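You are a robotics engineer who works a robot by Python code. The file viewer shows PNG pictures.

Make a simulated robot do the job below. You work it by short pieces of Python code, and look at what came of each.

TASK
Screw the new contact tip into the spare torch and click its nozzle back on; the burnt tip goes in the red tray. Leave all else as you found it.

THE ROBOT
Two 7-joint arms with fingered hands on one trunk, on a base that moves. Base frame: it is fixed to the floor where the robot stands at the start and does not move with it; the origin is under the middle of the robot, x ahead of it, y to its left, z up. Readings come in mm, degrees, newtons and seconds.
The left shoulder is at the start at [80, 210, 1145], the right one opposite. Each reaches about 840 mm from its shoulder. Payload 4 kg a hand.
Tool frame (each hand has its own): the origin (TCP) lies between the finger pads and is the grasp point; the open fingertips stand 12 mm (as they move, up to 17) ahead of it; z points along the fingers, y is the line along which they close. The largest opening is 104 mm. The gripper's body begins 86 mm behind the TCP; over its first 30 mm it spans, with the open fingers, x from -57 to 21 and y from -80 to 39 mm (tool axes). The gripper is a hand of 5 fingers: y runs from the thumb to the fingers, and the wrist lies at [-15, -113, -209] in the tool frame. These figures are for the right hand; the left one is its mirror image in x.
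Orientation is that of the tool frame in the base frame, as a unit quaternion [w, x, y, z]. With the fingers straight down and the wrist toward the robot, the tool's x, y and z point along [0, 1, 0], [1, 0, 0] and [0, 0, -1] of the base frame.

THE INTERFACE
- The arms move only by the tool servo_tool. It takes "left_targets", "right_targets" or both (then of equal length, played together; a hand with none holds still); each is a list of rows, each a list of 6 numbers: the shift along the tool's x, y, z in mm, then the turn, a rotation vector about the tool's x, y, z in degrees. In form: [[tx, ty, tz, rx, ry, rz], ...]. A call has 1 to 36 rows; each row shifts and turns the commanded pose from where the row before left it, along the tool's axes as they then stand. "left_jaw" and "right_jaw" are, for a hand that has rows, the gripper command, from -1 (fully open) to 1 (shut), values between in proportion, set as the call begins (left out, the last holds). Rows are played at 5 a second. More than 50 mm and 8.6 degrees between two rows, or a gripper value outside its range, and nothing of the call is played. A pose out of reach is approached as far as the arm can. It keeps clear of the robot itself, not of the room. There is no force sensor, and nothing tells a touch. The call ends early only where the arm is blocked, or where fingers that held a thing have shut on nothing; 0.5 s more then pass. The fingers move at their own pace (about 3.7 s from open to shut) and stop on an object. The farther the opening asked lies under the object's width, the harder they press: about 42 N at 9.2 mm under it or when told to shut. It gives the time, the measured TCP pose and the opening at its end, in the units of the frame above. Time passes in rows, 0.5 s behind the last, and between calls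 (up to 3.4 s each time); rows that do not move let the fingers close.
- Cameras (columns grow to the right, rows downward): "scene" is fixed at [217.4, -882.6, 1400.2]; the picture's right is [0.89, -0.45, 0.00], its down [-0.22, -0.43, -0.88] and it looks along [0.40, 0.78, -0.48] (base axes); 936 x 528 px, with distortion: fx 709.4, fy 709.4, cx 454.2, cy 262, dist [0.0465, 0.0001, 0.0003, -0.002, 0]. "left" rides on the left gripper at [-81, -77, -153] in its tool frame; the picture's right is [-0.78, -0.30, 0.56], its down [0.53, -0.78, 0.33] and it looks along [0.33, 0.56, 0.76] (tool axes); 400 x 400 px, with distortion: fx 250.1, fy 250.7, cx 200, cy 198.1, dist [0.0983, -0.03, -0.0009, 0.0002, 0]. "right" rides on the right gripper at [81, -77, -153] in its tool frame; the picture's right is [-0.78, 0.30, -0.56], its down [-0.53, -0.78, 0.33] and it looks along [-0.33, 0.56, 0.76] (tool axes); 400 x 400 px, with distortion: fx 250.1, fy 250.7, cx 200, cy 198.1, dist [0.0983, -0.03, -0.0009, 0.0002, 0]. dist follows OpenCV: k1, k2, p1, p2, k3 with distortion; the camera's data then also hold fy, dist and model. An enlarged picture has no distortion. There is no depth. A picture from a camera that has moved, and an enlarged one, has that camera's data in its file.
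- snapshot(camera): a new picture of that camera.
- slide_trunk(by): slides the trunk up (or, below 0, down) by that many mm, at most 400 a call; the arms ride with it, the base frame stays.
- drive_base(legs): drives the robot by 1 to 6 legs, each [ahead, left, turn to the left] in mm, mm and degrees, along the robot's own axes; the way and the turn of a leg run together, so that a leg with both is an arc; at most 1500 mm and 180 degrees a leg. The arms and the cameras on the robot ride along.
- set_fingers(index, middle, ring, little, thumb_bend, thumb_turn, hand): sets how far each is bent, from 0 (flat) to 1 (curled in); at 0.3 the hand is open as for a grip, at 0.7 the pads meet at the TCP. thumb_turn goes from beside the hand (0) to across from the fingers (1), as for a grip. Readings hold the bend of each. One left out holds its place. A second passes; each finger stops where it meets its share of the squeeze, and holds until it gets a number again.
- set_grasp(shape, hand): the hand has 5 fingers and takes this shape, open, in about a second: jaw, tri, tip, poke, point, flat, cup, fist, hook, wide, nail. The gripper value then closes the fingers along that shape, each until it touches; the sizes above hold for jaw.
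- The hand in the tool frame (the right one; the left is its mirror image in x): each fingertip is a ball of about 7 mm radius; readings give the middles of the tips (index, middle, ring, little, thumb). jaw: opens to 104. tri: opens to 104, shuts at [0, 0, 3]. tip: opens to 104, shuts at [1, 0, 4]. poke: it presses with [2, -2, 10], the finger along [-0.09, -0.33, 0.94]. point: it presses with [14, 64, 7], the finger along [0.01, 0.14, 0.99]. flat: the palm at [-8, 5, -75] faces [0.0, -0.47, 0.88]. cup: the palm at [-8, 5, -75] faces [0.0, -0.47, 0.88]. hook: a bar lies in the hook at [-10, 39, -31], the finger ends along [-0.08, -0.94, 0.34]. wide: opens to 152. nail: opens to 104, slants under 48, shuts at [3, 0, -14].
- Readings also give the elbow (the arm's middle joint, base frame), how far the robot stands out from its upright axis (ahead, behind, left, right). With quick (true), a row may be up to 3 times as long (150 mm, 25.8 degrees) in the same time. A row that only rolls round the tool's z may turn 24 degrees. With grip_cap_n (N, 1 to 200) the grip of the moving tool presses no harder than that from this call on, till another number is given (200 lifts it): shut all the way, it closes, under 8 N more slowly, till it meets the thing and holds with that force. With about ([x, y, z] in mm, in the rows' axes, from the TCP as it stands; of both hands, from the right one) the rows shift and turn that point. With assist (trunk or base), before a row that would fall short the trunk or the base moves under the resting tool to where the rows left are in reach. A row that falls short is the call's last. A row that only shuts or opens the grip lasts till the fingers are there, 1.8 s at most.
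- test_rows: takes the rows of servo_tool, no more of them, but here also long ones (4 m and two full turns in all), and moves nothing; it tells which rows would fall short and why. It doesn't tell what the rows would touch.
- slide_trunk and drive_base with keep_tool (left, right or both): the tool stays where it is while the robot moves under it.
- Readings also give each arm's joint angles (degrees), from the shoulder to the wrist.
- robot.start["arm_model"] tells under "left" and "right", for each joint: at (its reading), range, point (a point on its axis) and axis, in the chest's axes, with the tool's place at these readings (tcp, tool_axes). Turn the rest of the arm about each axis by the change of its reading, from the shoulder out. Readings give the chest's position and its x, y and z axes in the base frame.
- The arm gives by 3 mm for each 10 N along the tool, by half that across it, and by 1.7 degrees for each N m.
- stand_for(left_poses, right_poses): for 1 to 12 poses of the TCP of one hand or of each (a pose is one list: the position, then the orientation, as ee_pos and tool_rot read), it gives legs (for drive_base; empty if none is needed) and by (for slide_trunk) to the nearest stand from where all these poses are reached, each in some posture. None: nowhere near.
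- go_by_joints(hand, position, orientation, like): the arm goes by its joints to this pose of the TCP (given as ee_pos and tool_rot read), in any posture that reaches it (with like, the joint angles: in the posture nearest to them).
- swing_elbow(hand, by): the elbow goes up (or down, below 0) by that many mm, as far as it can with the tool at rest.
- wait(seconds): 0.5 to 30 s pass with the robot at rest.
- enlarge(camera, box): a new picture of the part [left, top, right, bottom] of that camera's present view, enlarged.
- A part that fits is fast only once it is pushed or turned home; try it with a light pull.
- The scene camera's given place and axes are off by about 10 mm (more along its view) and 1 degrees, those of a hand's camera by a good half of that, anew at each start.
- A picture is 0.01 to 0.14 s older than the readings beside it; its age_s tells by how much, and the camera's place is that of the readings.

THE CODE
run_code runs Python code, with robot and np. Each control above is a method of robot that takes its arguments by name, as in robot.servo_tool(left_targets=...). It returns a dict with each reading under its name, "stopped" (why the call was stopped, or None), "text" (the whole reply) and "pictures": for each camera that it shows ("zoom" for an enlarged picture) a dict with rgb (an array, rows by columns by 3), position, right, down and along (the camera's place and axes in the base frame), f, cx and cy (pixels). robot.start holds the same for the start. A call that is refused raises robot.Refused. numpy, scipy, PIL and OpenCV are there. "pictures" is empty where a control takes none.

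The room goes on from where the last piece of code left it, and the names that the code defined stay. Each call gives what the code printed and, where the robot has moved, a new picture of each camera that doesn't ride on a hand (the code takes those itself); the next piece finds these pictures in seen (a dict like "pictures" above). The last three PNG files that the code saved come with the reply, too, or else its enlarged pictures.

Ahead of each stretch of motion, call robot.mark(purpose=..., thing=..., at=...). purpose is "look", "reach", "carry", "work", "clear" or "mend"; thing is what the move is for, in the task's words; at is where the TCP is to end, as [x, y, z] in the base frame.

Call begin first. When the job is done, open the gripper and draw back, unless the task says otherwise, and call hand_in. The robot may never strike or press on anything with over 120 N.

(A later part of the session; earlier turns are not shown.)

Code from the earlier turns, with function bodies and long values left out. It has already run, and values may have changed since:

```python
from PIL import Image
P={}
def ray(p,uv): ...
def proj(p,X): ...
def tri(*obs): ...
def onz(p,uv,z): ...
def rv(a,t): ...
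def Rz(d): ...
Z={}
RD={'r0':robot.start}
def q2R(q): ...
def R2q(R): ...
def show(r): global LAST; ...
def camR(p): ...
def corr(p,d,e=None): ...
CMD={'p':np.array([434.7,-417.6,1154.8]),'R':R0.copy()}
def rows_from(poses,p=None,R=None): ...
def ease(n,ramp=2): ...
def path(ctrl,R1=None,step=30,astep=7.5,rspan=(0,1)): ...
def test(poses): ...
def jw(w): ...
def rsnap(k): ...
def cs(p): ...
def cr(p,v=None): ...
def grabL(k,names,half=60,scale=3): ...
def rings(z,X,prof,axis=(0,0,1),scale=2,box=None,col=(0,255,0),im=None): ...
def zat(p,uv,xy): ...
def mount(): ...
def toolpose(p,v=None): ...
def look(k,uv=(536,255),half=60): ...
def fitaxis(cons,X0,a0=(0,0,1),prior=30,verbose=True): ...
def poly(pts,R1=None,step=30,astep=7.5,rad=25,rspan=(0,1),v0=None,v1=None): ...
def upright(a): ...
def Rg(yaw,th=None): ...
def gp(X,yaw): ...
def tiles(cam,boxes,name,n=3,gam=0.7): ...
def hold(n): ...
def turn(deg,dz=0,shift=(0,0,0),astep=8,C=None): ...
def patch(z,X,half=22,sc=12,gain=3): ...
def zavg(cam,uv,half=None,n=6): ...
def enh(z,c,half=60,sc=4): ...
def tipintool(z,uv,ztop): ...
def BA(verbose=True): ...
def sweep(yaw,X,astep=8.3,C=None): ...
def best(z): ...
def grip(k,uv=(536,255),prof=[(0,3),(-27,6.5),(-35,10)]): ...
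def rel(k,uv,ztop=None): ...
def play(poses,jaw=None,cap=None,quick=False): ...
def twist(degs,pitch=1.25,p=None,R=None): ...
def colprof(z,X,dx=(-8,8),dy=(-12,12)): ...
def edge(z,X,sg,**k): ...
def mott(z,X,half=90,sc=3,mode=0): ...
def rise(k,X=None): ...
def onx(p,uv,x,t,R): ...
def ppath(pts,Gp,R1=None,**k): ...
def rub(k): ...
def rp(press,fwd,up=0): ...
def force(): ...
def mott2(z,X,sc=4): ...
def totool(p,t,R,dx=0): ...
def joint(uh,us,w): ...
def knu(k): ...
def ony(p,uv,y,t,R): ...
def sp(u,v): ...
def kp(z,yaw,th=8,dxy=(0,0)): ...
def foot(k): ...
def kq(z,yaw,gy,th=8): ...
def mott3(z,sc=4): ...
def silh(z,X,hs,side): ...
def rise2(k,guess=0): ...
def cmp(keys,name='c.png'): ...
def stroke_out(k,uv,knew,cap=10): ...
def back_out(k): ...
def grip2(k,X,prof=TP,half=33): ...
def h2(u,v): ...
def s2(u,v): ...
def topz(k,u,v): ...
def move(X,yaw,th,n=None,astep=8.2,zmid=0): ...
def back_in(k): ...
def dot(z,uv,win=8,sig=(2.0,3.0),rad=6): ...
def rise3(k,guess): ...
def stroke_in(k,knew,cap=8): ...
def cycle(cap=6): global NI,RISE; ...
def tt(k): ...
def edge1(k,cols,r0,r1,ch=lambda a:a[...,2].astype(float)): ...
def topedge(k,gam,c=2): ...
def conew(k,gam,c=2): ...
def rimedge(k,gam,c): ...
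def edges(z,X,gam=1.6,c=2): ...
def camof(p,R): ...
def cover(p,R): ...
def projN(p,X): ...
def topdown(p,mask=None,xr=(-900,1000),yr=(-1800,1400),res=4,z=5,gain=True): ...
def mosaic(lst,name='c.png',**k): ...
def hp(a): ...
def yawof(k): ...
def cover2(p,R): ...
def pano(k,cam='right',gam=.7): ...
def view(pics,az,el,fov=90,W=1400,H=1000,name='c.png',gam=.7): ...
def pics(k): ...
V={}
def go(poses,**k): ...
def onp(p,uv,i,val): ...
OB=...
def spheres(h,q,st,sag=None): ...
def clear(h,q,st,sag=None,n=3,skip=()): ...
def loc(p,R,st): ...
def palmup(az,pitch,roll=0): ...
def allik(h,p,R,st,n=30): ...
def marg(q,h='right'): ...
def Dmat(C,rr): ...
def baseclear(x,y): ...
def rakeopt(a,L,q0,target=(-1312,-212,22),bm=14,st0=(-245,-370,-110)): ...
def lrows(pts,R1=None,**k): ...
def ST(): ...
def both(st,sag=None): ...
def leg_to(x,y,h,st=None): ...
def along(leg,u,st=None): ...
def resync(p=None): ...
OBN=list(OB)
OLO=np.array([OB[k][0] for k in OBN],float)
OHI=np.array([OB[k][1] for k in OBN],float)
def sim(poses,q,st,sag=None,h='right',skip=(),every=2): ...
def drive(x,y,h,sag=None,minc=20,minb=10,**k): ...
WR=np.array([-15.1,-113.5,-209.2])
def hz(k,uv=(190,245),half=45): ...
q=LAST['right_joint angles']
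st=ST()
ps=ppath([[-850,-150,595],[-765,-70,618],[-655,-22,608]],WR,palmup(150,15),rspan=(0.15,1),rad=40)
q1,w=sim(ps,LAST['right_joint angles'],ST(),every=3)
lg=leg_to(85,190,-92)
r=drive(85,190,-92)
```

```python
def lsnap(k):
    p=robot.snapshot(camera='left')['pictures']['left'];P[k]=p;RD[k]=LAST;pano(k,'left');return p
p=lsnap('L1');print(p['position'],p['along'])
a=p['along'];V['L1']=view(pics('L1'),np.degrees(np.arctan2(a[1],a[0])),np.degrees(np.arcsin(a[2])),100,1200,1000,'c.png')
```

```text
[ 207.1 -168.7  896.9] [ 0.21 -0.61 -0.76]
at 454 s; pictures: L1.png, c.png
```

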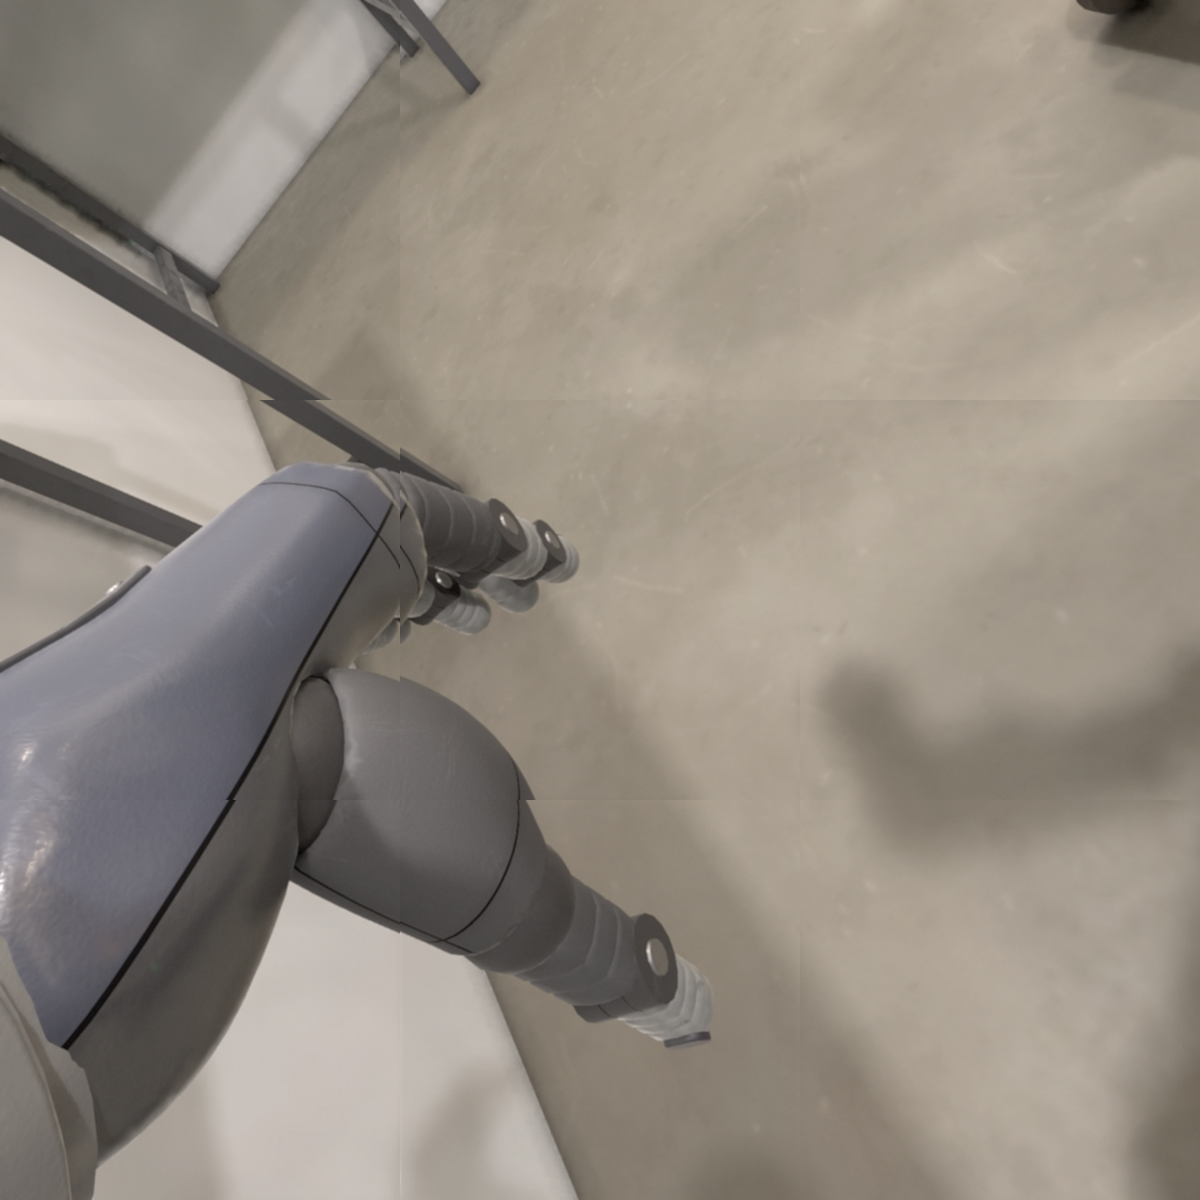

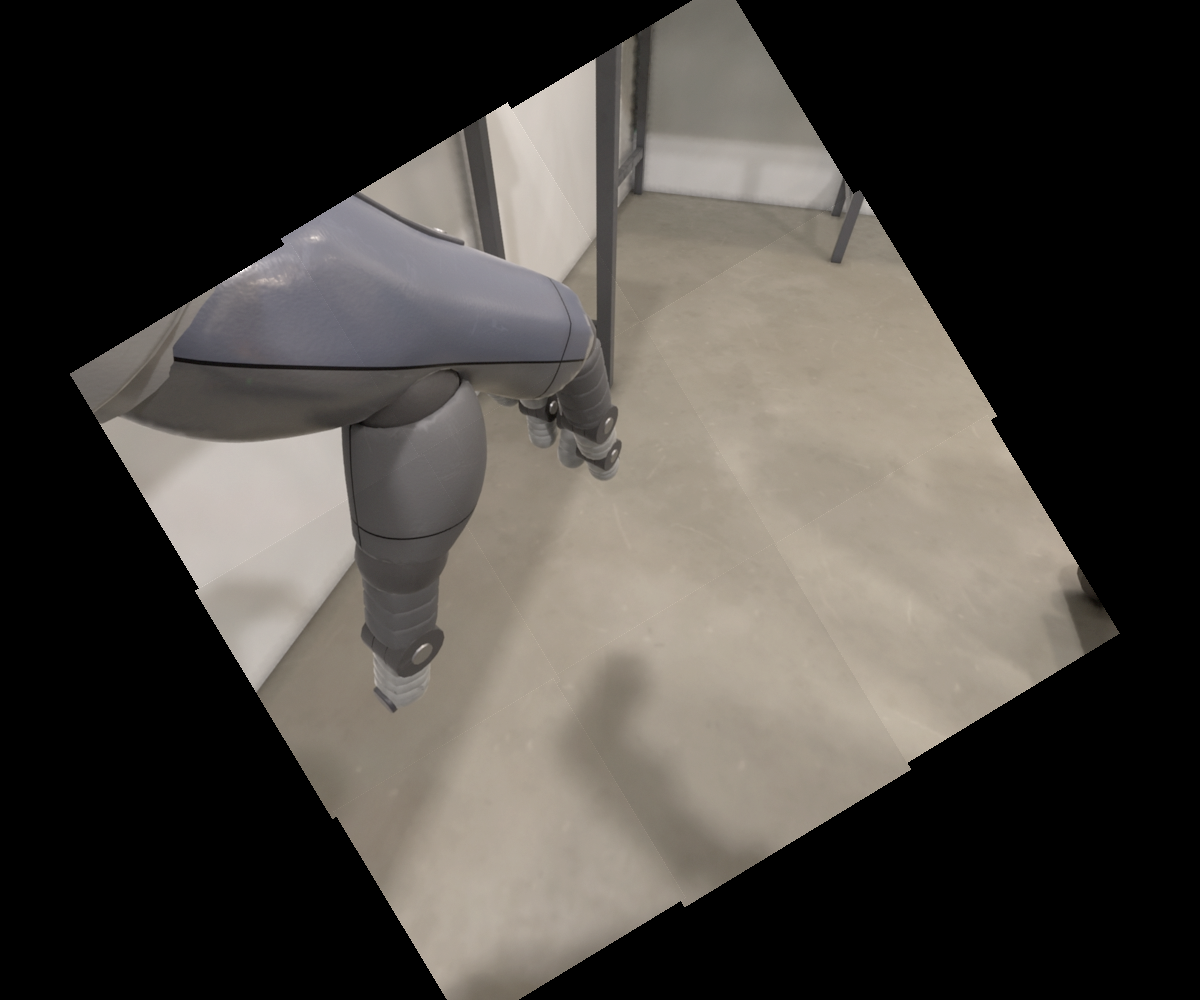

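```python
def drives(stands,minc=20,minb=10,**k):
    st=ST();lgs=[]
    for x,y,h in stands:
        h=st[2]+(h-st[2]+180)%360-180
        lg=leg_to(x,y,h,st);cl=[both(along(lg,u,st)) for u in np.linspace(0,1,25)]
        w=min(cl,key=lambda c:min(c[0][0][0],c[1][0][0]));b=min(c[2] for c in cl);print('leg',np.round(lg),'worst',w,'base',b)
        if min(w[0][0][0],w[1][0][0])<minc or b<minb: print('NOT DRIVEN');return None
        lgs.append(lg);st=(x,y,h,st[3])
    r=robot.drive_base(legs=lgs,**k);show(r);resync();print(' stand',np.round(ST(),1),r['robot x, y, heading'])
    if r['stopped']:print(r['text'])
    return r
robot.mark(purpose='mend',thing='dropped nozzle',at=[-520,-1490,444])
r=drives([(88,-330,-90),(20,-1300,-90)])
rsnap('R1');pano('R1');p=P['R1'];a=p['along'];print(p['position'],a)
V['R1']=view(pics('R1'),np.degrees(np.arctan2(a[1],a[0])),np.degrees(np.arcsin(a[2])),100,1200,1000,'c.png')
```

```text
leg [516.  13.   2.] worst ([(39, 'leg', 5), (108, 'apron', 5)], [(69, 'bench', 10)], 144) base 120
leg [970. -68.   0.] worst ([(88, 'leg', 5), (206, 'cyl', 29)], [(60, 'bench', 10)], 255) base 255
t 461.4 stopped None pos [-517.3, -1492.4, 442.7] yaw -14.3 z [-0.936, 0.242, -0.258] w 44.4
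 tips [[8.4, 28.7, 4.0], [-8.3, 30.9, 4.4], [-24.5, -7.5, -54.6], [-35.6, -8.4, -62.3], [-0.3, -29.7, 2.4]] bend [0.53, 0.53, 0.95, 0.96, 0.52, 1.0]
 q [98.9, 79.5, -128.7, 113.3, 33.6, -87.5, -41.7] elbow [-484.2, -1315.9, 749.5] chest [16.0, -1299.9, 790.2]
 stand [   16.  -1299.9   -90.    790.2] [21.6, -1298.6, -90.1]
cam in tool [  81.99  -78.37 -152.19] vs cmd [  81.75  -77.46 -152.64]
[ -374.  -1444.8   557.7] [-0.66 -0.17 -0.73]
at 461 s; pictures: scene, right.png, R1.png, c.png
```

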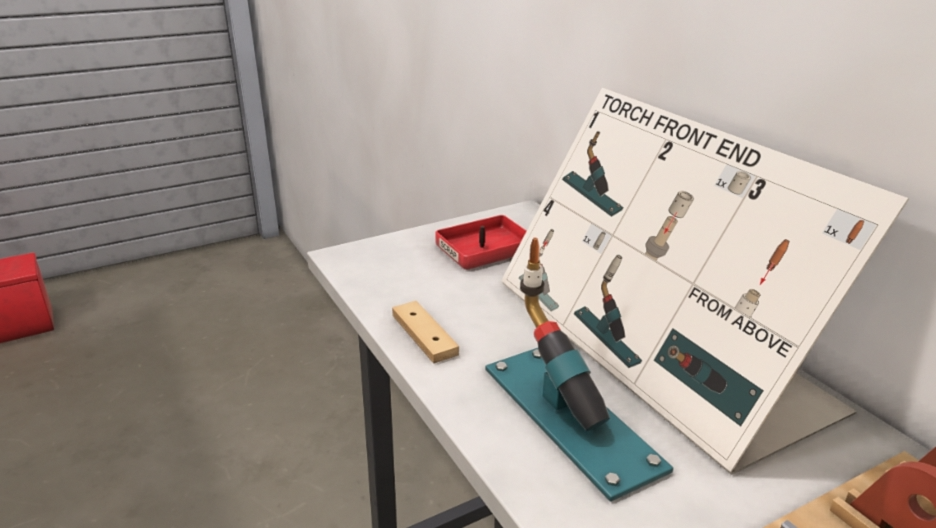

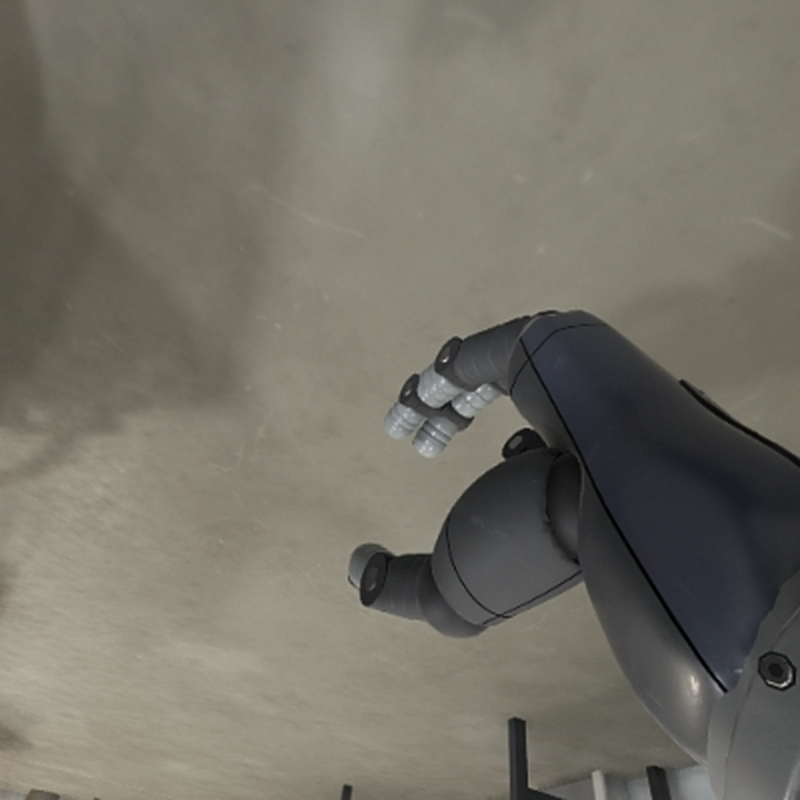

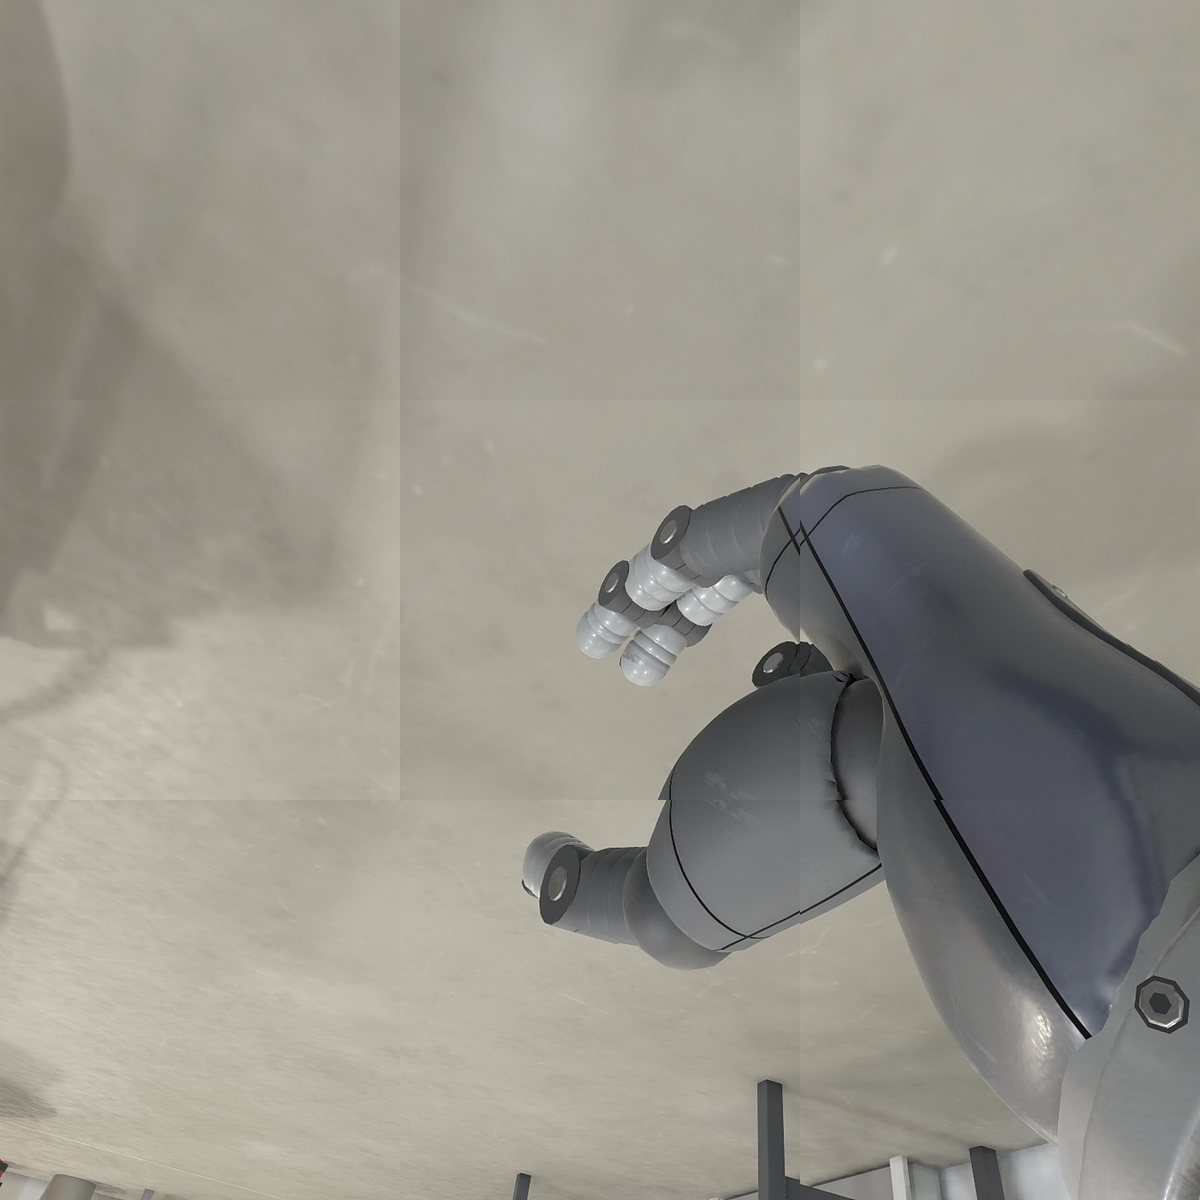

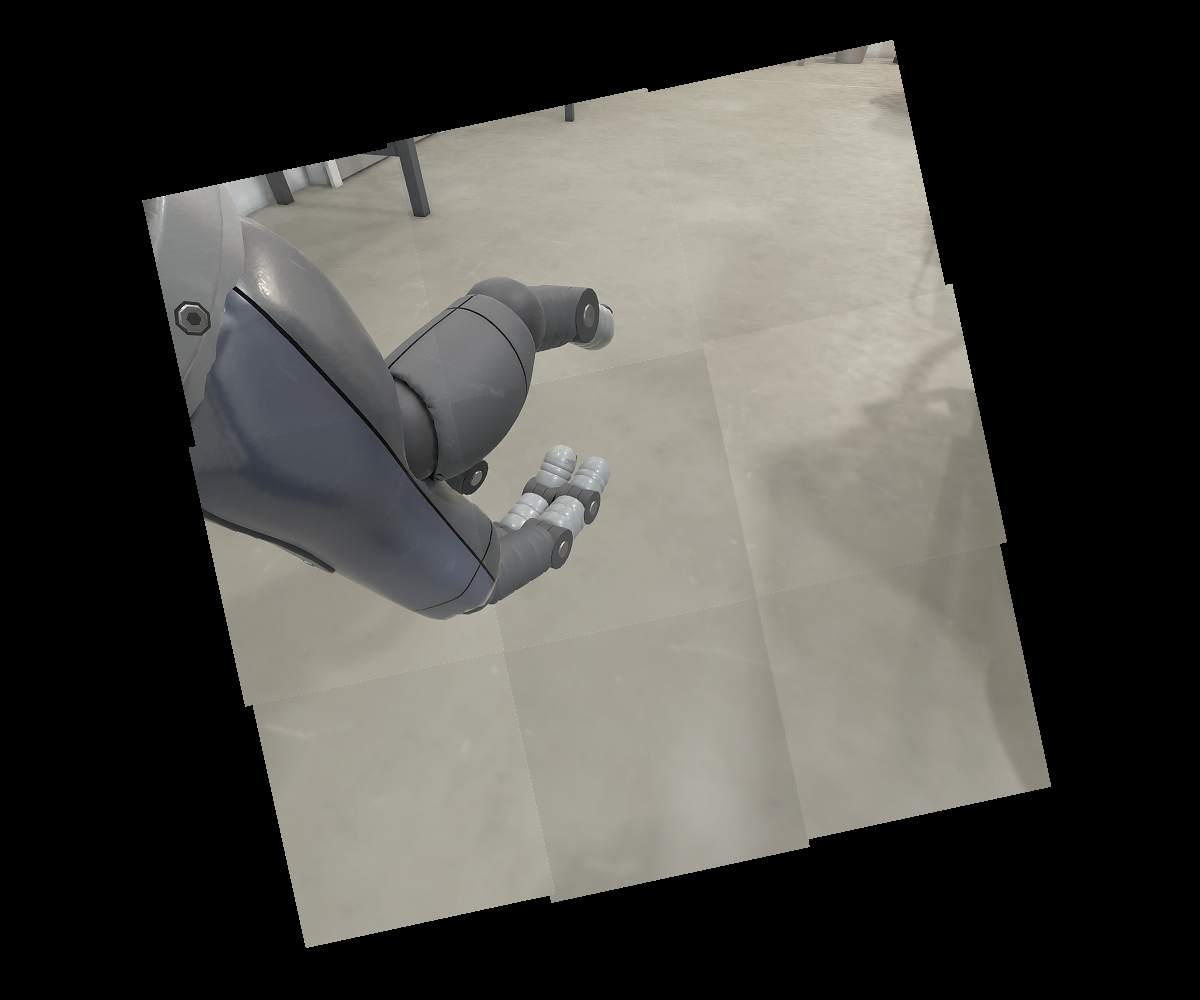

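```python
print(onz(V['R1'],(421,216),0),onz(V['R1'],(569,121),0),onz(V['L1'],(836,262),0))
robot.mark(purpose='mend',thing='dropped nozzle',at=[-1100,-1200,444])
r=drives([(-420,-1740,-180),(-900,-1740,-180)])
def look(k,cam='right',fov=100,W=1300,H=1100):
    P[k]=robot.snapshot(camera=cam)['pictures'][cam];RD[k]=LAST
    Z[k,'pano']=[[robot.enlarge(camera=cam,box=[x,y,x+134,y+134])['pictures']['zoom'] for x in (0,133,266)] for y in (0,133,266)]
    a=P[k]['along'];print(k,P[k]['position'],a)
    pp=pics(k) if cam=='right' else [P[k]]+[z for row in Z[k,'pano'] for z in row]
    V[k]=view(pp,np.degrees(np.arctan2(a[1],a[0])),np.degrees(np.arcsin(a[2])),fov,W,H,k+'.png')
look('R2');look('L2','left')
```

```text
[-1917.52 -2447.31     0.  ] [-3345.38 -2396.98     0.  ] [  -34.73 -2359.28     0.  ]
leg [688.   3. -90.] worst ([(392, 'cyl', 5), (398, 'floor', 19)], [(149, 'bench', 1)], 395) base 395
leg [480.  -0.   0.] worst ([(206, 'frame', 5), (295, 'cyl', 5)], [(698, 'frame', 5)], 504) base 504
t 468.3 stopped None pos [-1102.0, -1240.2, 444.5] yaw -103.2 z [0.223, 0.94, -0.26] w 44.4
 tips [[8.4, 28.7, 4.0], [-8.3, 30.9, 4.4], [-24.5, -7.5, -54.6], [-35.6, -8.4, -62.3], [-0.3, -29.7, 2.4]] bend [0.53, 0.53, 0.95, 0.96, 0.52, 1.0]
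 q [98.8, 79.5, -128.7, 113.2, 33.7, -87.5, -41.7] elbow [-925.2, -1271.5, 749.1] chest [-897.3, -1769.1, 790.8]
 stand [ -897.3 -1769.1  -178.7   790.8] [-896.2, -1774.3, -178.9]
R2 [-1052.7 -1381.5   558. ] [-0.19  0.65 -0.73]
L2 [-1242.  -1914.7   897.9] [-0.6  -0.25 -0.76]
at 468 s; pictures: scene, R2.png, L2.png
```

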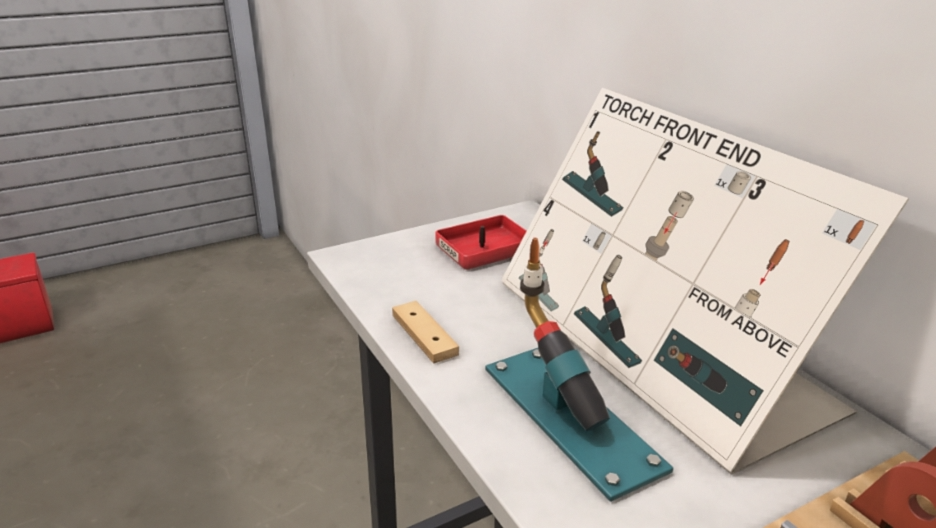

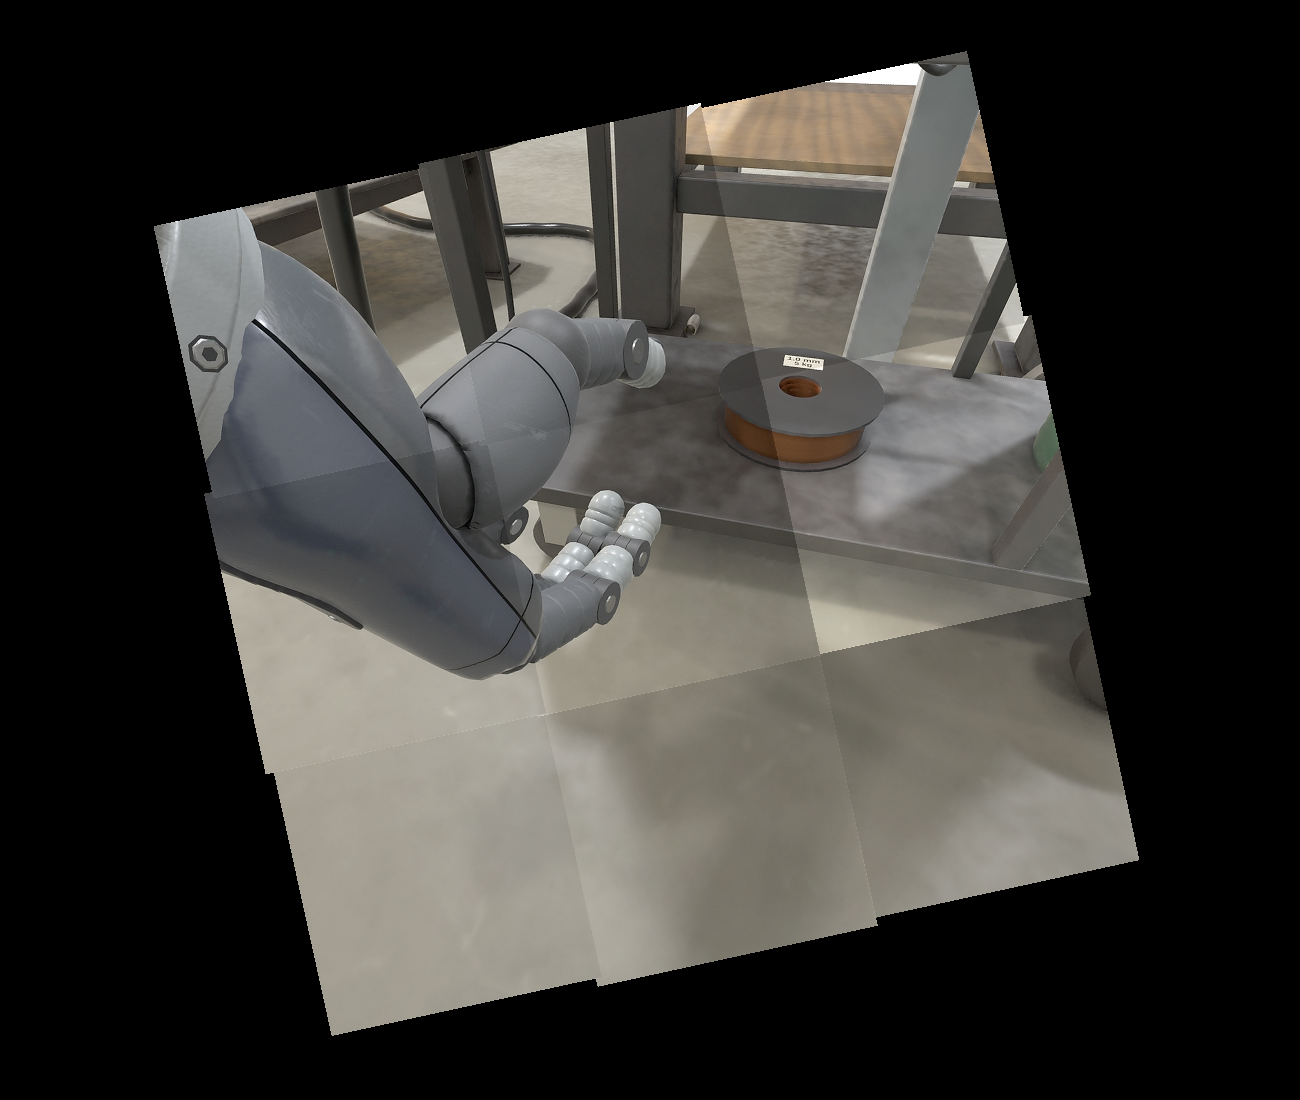

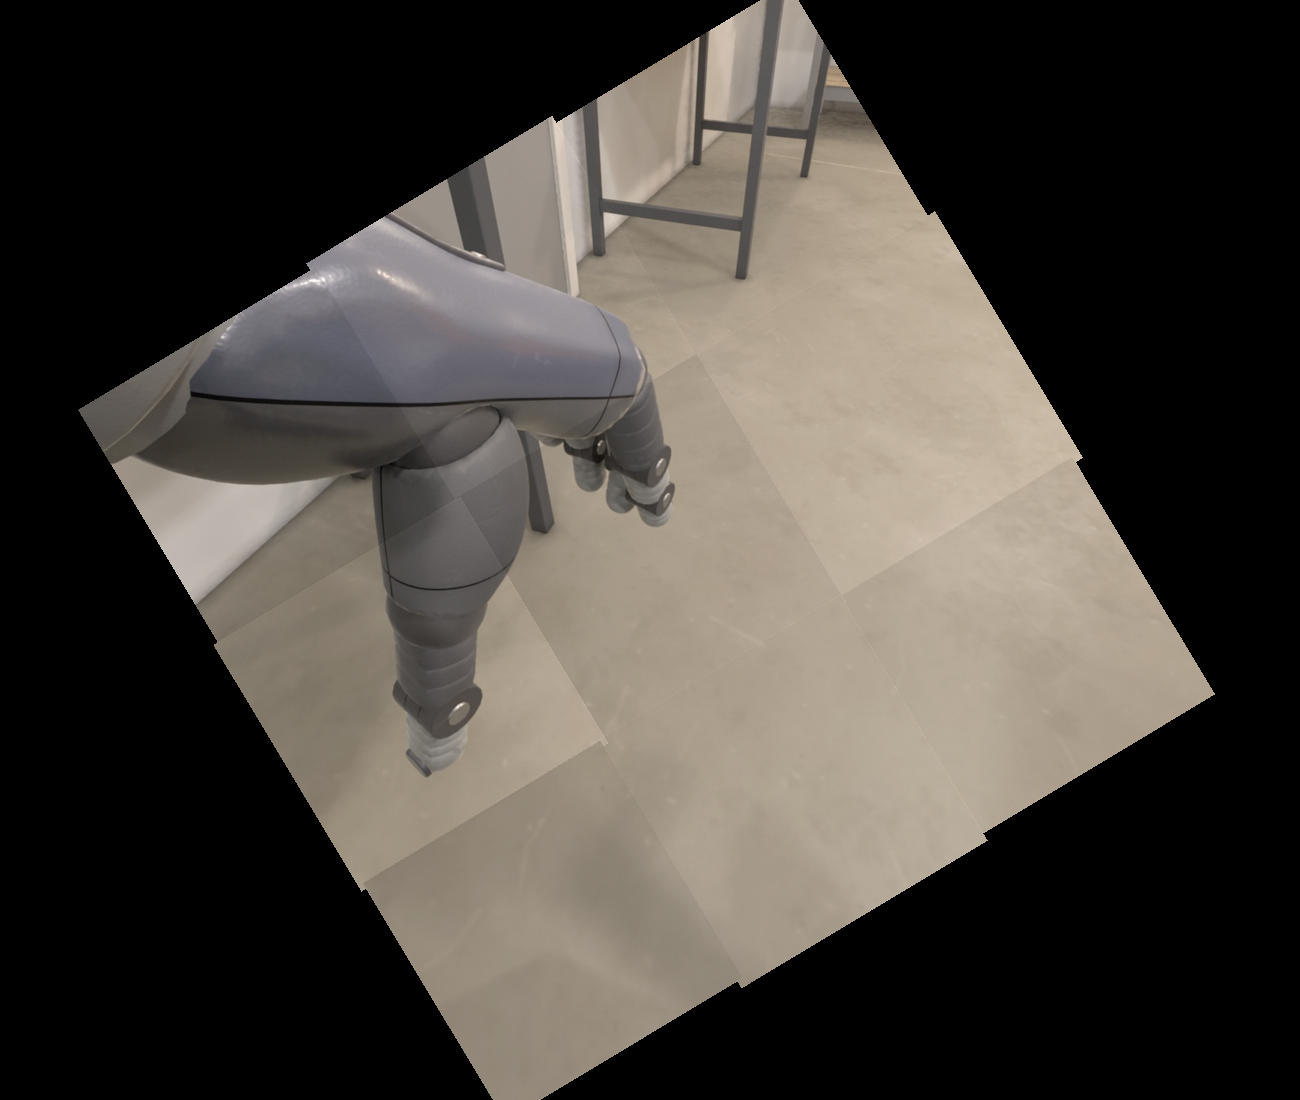

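```python
print(onz(V['R2'],(694,323),12.6))
z=zat('right',[-1296,-212,12],22) if False else None
uv=proj(cr(P['R2']),[-1296,-212,12]);Z['R2','noz']=zavg('right',uv,30,2);Image.fromarray(Z['R2','noz']['rgb']).resize((800,800),Image.BICUBIC).save('z.png')
robot.mark(purpose='mend',thing='dropped nozzle',at=[-1630,-1220,444])
r=drives([(-1430,-1750,-180)])
look('R3')
```

```text
[-1289.06  -207.2     12.6 ]
leg [532. -25.  -1.] worst ([(216, 'frame', 5), (398, 'floor', 19)], [(712, 'floor', 1)], 514) base 514
t 471.5 stopped None pos [-1625.4, -1220.6, 443.6] yaw -104.2 z [0.234, 0.937, -0.259] w 44.4
 tips [[8.4, 28.7, 4.0], [-8.3, 30.9, 4.4], [-24.5, -7.5, -54.6], [-35.6, -8.4, -62.3], [-0.3, -29.7, 2.4]] bend [0.53, 0.53, 0.95, 0.96, 0.52, 1.0]
 q [99.0, 79.6, -128.7, 113.3, 33.6, -87.5, -41.7] elbow [-1451.0, -1253.9, 748.8] chest [-1428.2, -1754.1, 791.2]
 stand [-1428.2 -1754.1  -179.5   791.2] [-1426.6, -1754.5, -179.6]
R3 [-1577.5 -1363.5   557.7] [-0.18  0.66 -0.73]
at 471 s; pictures: scene, z.png, R3.png
```

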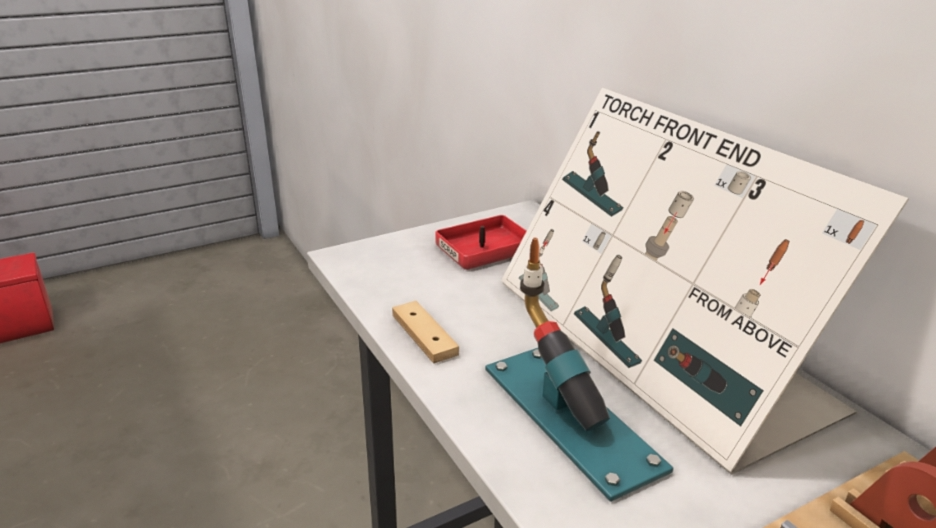

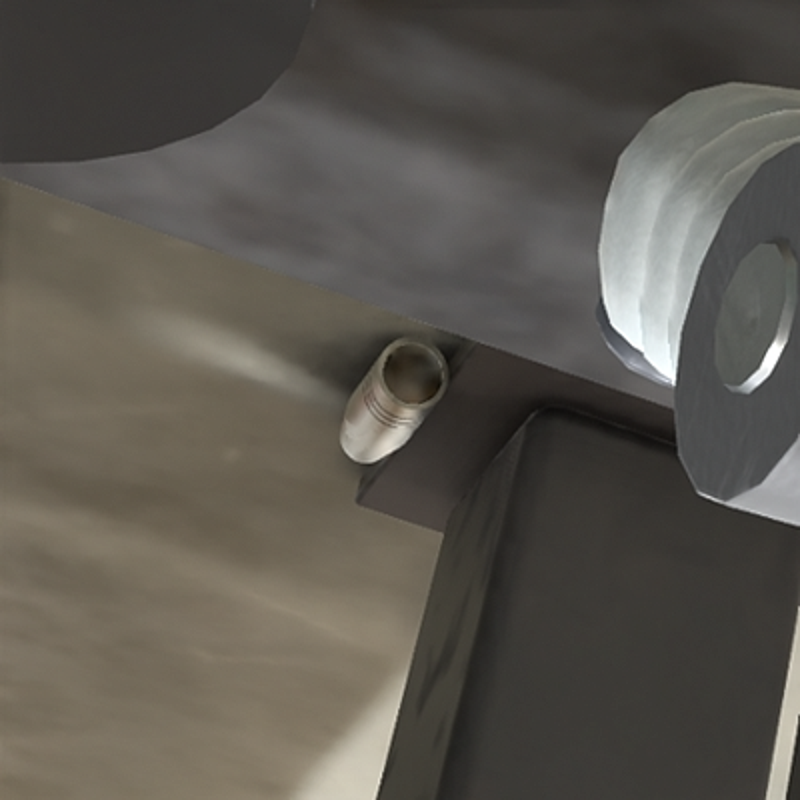

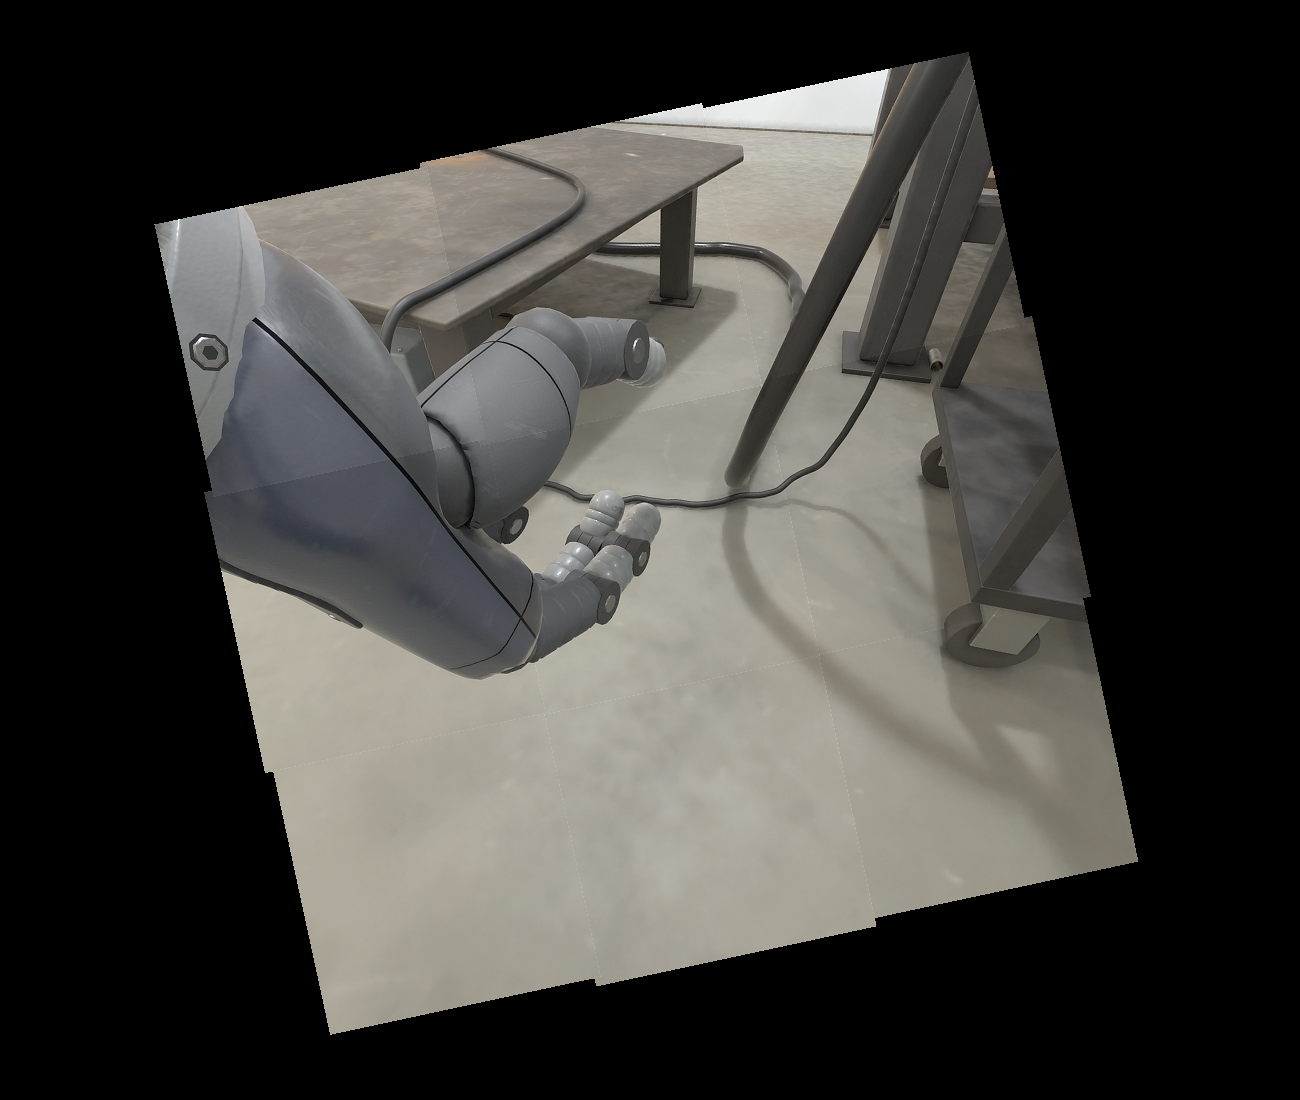

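```python
v=V['R3']
for n,uv,z in [('hose foot',(737,474),16),('hose far',(797,295),16),('hose far2',(750,251),16),('cable',(550,485),6),('cable',(690,504),6),('cable',(770,492),6),('cable',(815,467),6),('deck near corner',(979,589),105),('deck far corner',(942,389),105),('wheel',(990,665),0),('wheel',(935,487),0),('foot',(842,374),0),('foot',(930,381),0),('foot',(843,331),10),('noz',(936,360),12.6),('plat leg',(674,303),0),('plat corner',(743,152),295),('plat corner',(445,324),295),('plat edge',(260,240),295)]:
    print(n,np.round(onz(v,uv,z)))
print(tri((V['R2'],(694,323)),(v,(936,360))))
v=V['R2']
for n,uv,z in [('deck near edge',(540,488),105),('deck near edge',(1085,582),105),('deck far',(690,340),105),('deck far',(1040,380),105),('far post',(964,375),105),('near post',(1010,565),105)]:
    print(n,np.round(onz(v,uv,z)))
def curve3(vA,ptsA,vB,ptsB):
    ptsB=np.array(ptsB,float);t=np.linspace(0,len(ptsB)-1,200);B=np.c_[np.interp(t,range(len(ptsB)),ptsB[:,0]),np.interp(t,range(len(ptsB)),ptsB[:,1])]
    for a in ptsA:
        r=[tri((vA,a),(vB,b)) for b in B];i=int(np.argmin([x[1][0] for x in r]));print(a,np.round(r[i][0]),r[i][1],np.round(B[i]))
curve3(V['R2'],[(332,192),(342,250),(360,310)],V['R3'],[(950,62),(870,190),(820,300),(770,400),(737,474)])
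curve3(V['R2'],[(484,160),(497,220),(510,305)],V['R3'],[(972,95),(940,200),(905,300),(875,385),(850,425),(815,467)])
```

```text
hose foot [-1622.  -687.    16.]
hose far [-1593.    30.    16.]
hose far2 [-1747.   297.    16.]
cable [-1902.  -780.     6.]
cable [-1680.  -765.     6.]
cable [-1567.  -705.     6.]
cable [-1504.  -623.     6.]
deck near corner [-1332.  -922.   105.]
deck far corner [-1336.  -502.   105.]
wheel [-1278.  -939.     0.]
wheel [-1317.  -615.     0.]
foot [-1471.  -296.     0.]
foot [-1302.  -277.     0.]
foot [-1478.  -123.    10.]
noz [-1290.  -211.    13.]
plat leg [-1879.   -57.     0.]
plat corner [-1759.    21.   295.]
plat corner [-1949.  -866.   295.]
plat edge [-2341.  -698.   295.]
(array([-1289.36,  -206.1 ,    11.22]), [0.79, 0.79])
deck near edge [-1333.  -918.   105.]
deck near edge [-699. -897.  105.]
deck far [-1241.  -473.   105.]
deck far [-667. -449.  105.]
far post [-783. -467.  105.]
near post [-774. -893.  105.]
(332, 192) [-1551.  -850.   401.] [0.33, 0.33] [844. 248.]
(342, 250) [-1564.  -852.   344.] [0.07, 0.07] [812. 315.]
(360, 310) [-1582.  -841.   271.] [0.03, 0.03] [780. 379.]
(484, 160) [-1462.  -685.   401.] [0.33, 0.33] [940. 201.]
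(497, 220) [-1462.  -681.   335.] [0.12, 0.12] [916. 268.]
(510, 305) [-1464.  -684.   227.] [0.61, 0.61] [884. 361.]
at 471 s; pictures: none, as the robot has not moved
```

```python
def Rl(yaw,lean,th=0): return Rz(yaw)@rv([1,0,0],np.radians(lean))@Rg(0,th)   # lean>0: wrist toward -y (at yaw 0)
def sf(hand,poses):
    r=robot.stand_for(**{hand+'_poses':[[float(v) for v in p]+[float(v) for v in R2q(R)] for p,R in poses]})
    if r.get('legs') is None: return None
    st=ST()
    for lg in r['legs']: st=along(lg,1,st)
    return np.round(st[:3]),round(st[3]+(r.get('by') or 0))
for yaw,lean in [(0,30),(0,50),(0,65),(20,50),(-20,50),(40,40)]:
    R=Rl(yaw,lean);p=np.array([-1290,-225,16.]);print(yaw,lean,'wrist',np.round(p+R@WR),sf('right',[(p,R)]),sf('left',[(p,R)]))
```

```text
0 30 wrist [-1404.  -343.   190.] (array([-1664.,  -631.,  -239.]), 691) None
0 50 wrist [-1404.  -395.   139.] (array([-1664.,  -631.,  -239.]), 691) None
0 65 wrist [-1404.  -421.    91.] None None
20 50 wrist [-1339.  -424.   139.] None None
-20 50 wrist [-1455.  -346.   139.] (array([-1664.,  -631.,  -239.]), 691) None
40 40 wrist [-1283.  -410.   167.] (array([-1664.,  -631.,  -269.]), 691) None
at 471 s; pictures: scene
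```

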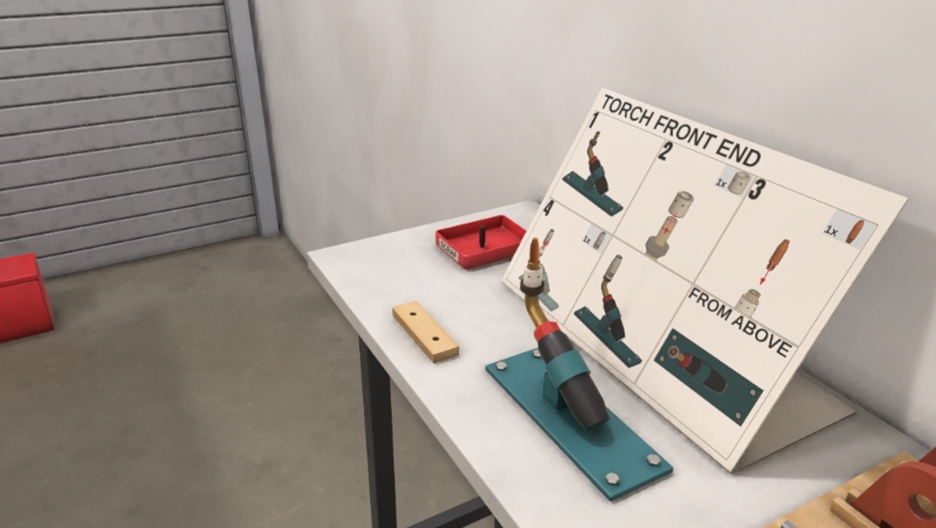

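```python
print(type(OB),list(OB.items())[:2] if isinstance(OB,dict) else OB[:2])
def setob(n,lo,hi):
    global OBN,OLO,OHI
    OBN=list(OBN)
    if n in OBN: i=OBN.index(n);OLO[i]=lo;OHI[i]=hi
    else: OBN.append(n);OLO=np.r_[OLO,[lo]];OHI=np.r_[OHI,[hi]]
setob('deck',[-1355,-966,0],[-560,-525,145]);setob('frame',[-1355,-966,0],[-760,-530,1200]);setob('welder',[-1440,-930,600],[-760,-560,1200])
setob('farleg',[-1448,-262,0],[-1338,-150,1030]);setob('farfoot',[-1478,-296,0],[-1302,-115,10])
for i,y in enumerate(range(-880,40,115)): setob('plat%d'%i,[-2800,y,262],[-1949+(y+115+866)*190/887,y+115,300])
setob('platleg',[-2040,-845,0],[-1945,-750,270])
NW=np.array([-1290,-222,15.])
for lean,th in [(38,-12),(38,12)]:
    R=Rl(0,lean,th);print(lean,th,np.round(R,2).tolist(),'wrist',np.round(NW+R@WR),'cam',np.round(NW+R@[81,-77,-153]))
```

```text
<class 'dict'> [('leg', ([-632, -236, 0], [-523, -128, 1030])), ('foot', ([-660, -270, 0], [-485, -95, 10]))]
38 -12 [[0.0, 0.98, 0.21], [0.79, -0.13, 0.6], [0.62, 0.16, -0.77]] wrist [-1445.  -345.   148.] cam [-1397.  -240.   170.]
38 12 [[0.0, 0.98, -0.21], [0.79, 0.13, 0.6], [0.62, -0.16, -0.77]] wrist [-1358.  -374.   186.] cam [-1334.  -260.   195.]
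at 471 s; pictures: none, as the robot has not moved
```

```python
NC=np.array([-1289.5,-207,14.])
def Re(phi,th=-6,yaw=90): return rv([0,1,0],np.radians(phi))@Rg(yaw,th)
for phi in (0,10):
  R=Re(phi);print(phi,'wrist',np.round(NC+R@WR),'cam',np.round(NC+R@[81,-77,-153]))
  for st in [(-1660,-860,125,625),(-1660,-820,125,625),(-1660,-780,125,625)]:
    for q in allik('right',NC,R,st,16):
        if q[5]<0: print(' ',st,np.round(q),marg(q),'elbow',np.round(spheres('right',q,st)[0][5]),clear('right',q,st,skip=('floor','farfoot')))
```

```text
0 wrist [-1274.  -342.   210.] cam [-1370.  -300.   158.]
  (-1660, -860, 125, 625) [ 74.  40.  -8.  11.  68. -28. -87.] 8 elbow [-1420.  -539.   384.] [(-3, 'frame', 5), (15, 'farleg', 33), (15, 'welder', 1)]
  (-1660, -860, 125, 625) [  65.   45.   87.   11.   -9.  -31. -100.] 8 elbow [-1445.  -485.   413.] [(15, 'farleg', 33), (15, 'welder', 1), (32, 'frame', 5)]
  (-1660, -860, 125, 625) [-100.  -44.  102.   11.  135.  -22.  -90.] 7 elbow [-1375.  -545.   408.] [(-48, 'frame', 5), (8, 'welder', 2), (15, 'farleg', 33)]
  (-1660, -860, 125, 625) [-105.  -50.   21.   11. -123.  -23. -108.] 2 elbow [-1371.  -496.   449.] [(-30, 'frame', 5), (0, 'welder', 2), (15, 'farleg', 33)]
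  (-1660, -820, 125, 625) [-84. -38. 106.  28. 105. -21. -74.] 23 elbow [-1368.  -568.   385.] [(-55, 'frame', 5), (12, 'welder', 2), (15, 'farleg', 33)]
  (-1660, -820, 125, 625) [ 97.  40. -84.  28. 116. -19. -76.] 9 elbow [-1356.  -565.   394.] [(-67, 'frame', 5), (7, 'welder', 2), (15, 'farleg', 33)]
  (-1660, -820, 125, 625) [  90.   53. -140.   28. -135.  -16. -126.] 7 elbow [-1322.  -503.   460.] [(-42, 'frame', 4), (-13, 'welder', 2), (15, 'farleg', 33)]
  (-1660, -780, 125, 625) [ -80.  -54.   42.   39. -132.  -13. -140.] 11 elbow [-1300.  -504.   462.] [(-44, 'frame', 4), (-18, 'welder', 2), (15, 'farleg', 33)]
  (-1660, -780, 125, 625) [-70. -33. 102.  39.  92. -23. -69.] 32 elbow [-1374.  -575.   372.] [(-49, 'frame', 5), (15, 'farleg', 33), (15, 'welder', 1)]
  (-1660, -780, 125, 625) [ 100.   54. -139.   39. -130.  -14. -141.] 6 elbow [-1299.  -503.   463.] [(-43, 'frame', 4), (-19, 'welder', 2), (15, 'farleg', 33)]
  (-1660, -780, 125, 625) [  50.   40.   98.   39.    0.  -50. -110.] 36 elbow [-1501.  -403.   398.] [(15, 'farleg', 33), (15, 'welder', 1), (51, 'rail2', 10)]
  (-1660, -780, 125, 625) [ 72.  22.  17.  39.  44. -42. -83.] 35 elbow [-1481.  -517.   341.] [(15, 'farleg', 33), (15, 'welder', 1), (48, 'frame', 6)]
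10 wrist [-1241.  -342.   205.] cam [-1344.  -300.   170.]
  (-1660, -820, 125, 625) [ -97.  -50.   20.   12. -128.  -34. -103.] 9 elbow [-1349.  -479.   449.] [(-17, 'frame', 5), (-4, 'welder', 2), (15, 'farleg', 33)]
  (-1660, -820, 125, 625) [-92. -42. 114.  12. 122. -34. -86.] 10 elbow [-1368.  -535.   397.] [(-54, 'frame', 5), (9, 'welder', 2), (15, 'farleg', 33)]
  (-1660, -820, 125, 625) [ 75.  39.  36.  13.  32. -43. -90.] 10 elbow [-1430.  -492.   384.] [(15, 'farleg', 33), (15, 'frame', 5), (15, 'welder', 1)]
  (-1660, -820, 125, 625) [  85.   49. -141.   13. -151.  -32. -100.] 6 elbow [-1342.  -495.   442.] [(-33, 'frame', 5), (-5, 'welder', 2), (15, 'farleg', 33)]
  (-1660, -780, 125, 625) [-76. -39.  99.  28. 119. -31. -81.] 25 elbow [-1354.  -550.   390.] [(-68, 'frame', 5), (8, 'welder', 2), (15, 'farleg', 33)]
  (-1660, -780, 125, 625) [-107.  -31. -147.   28.   36.  -50.  -87.] 0 elbow [-1458.  -481.   359.] [(15, 'farleg', 33), (15, 'welder', 1), (45, 'frame', 5)]
  (-1660, -780, 125, 625) [ -91.  -56.   16.   28. -114.  -32. -119.] 10 elbow [-1320.  -451.   473.] [(-15, 'welder', 2), (-1, 'frame', 4), (15, 'farleg', 33)]
at 471 s; pictures: none, as the robot has not moved
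```

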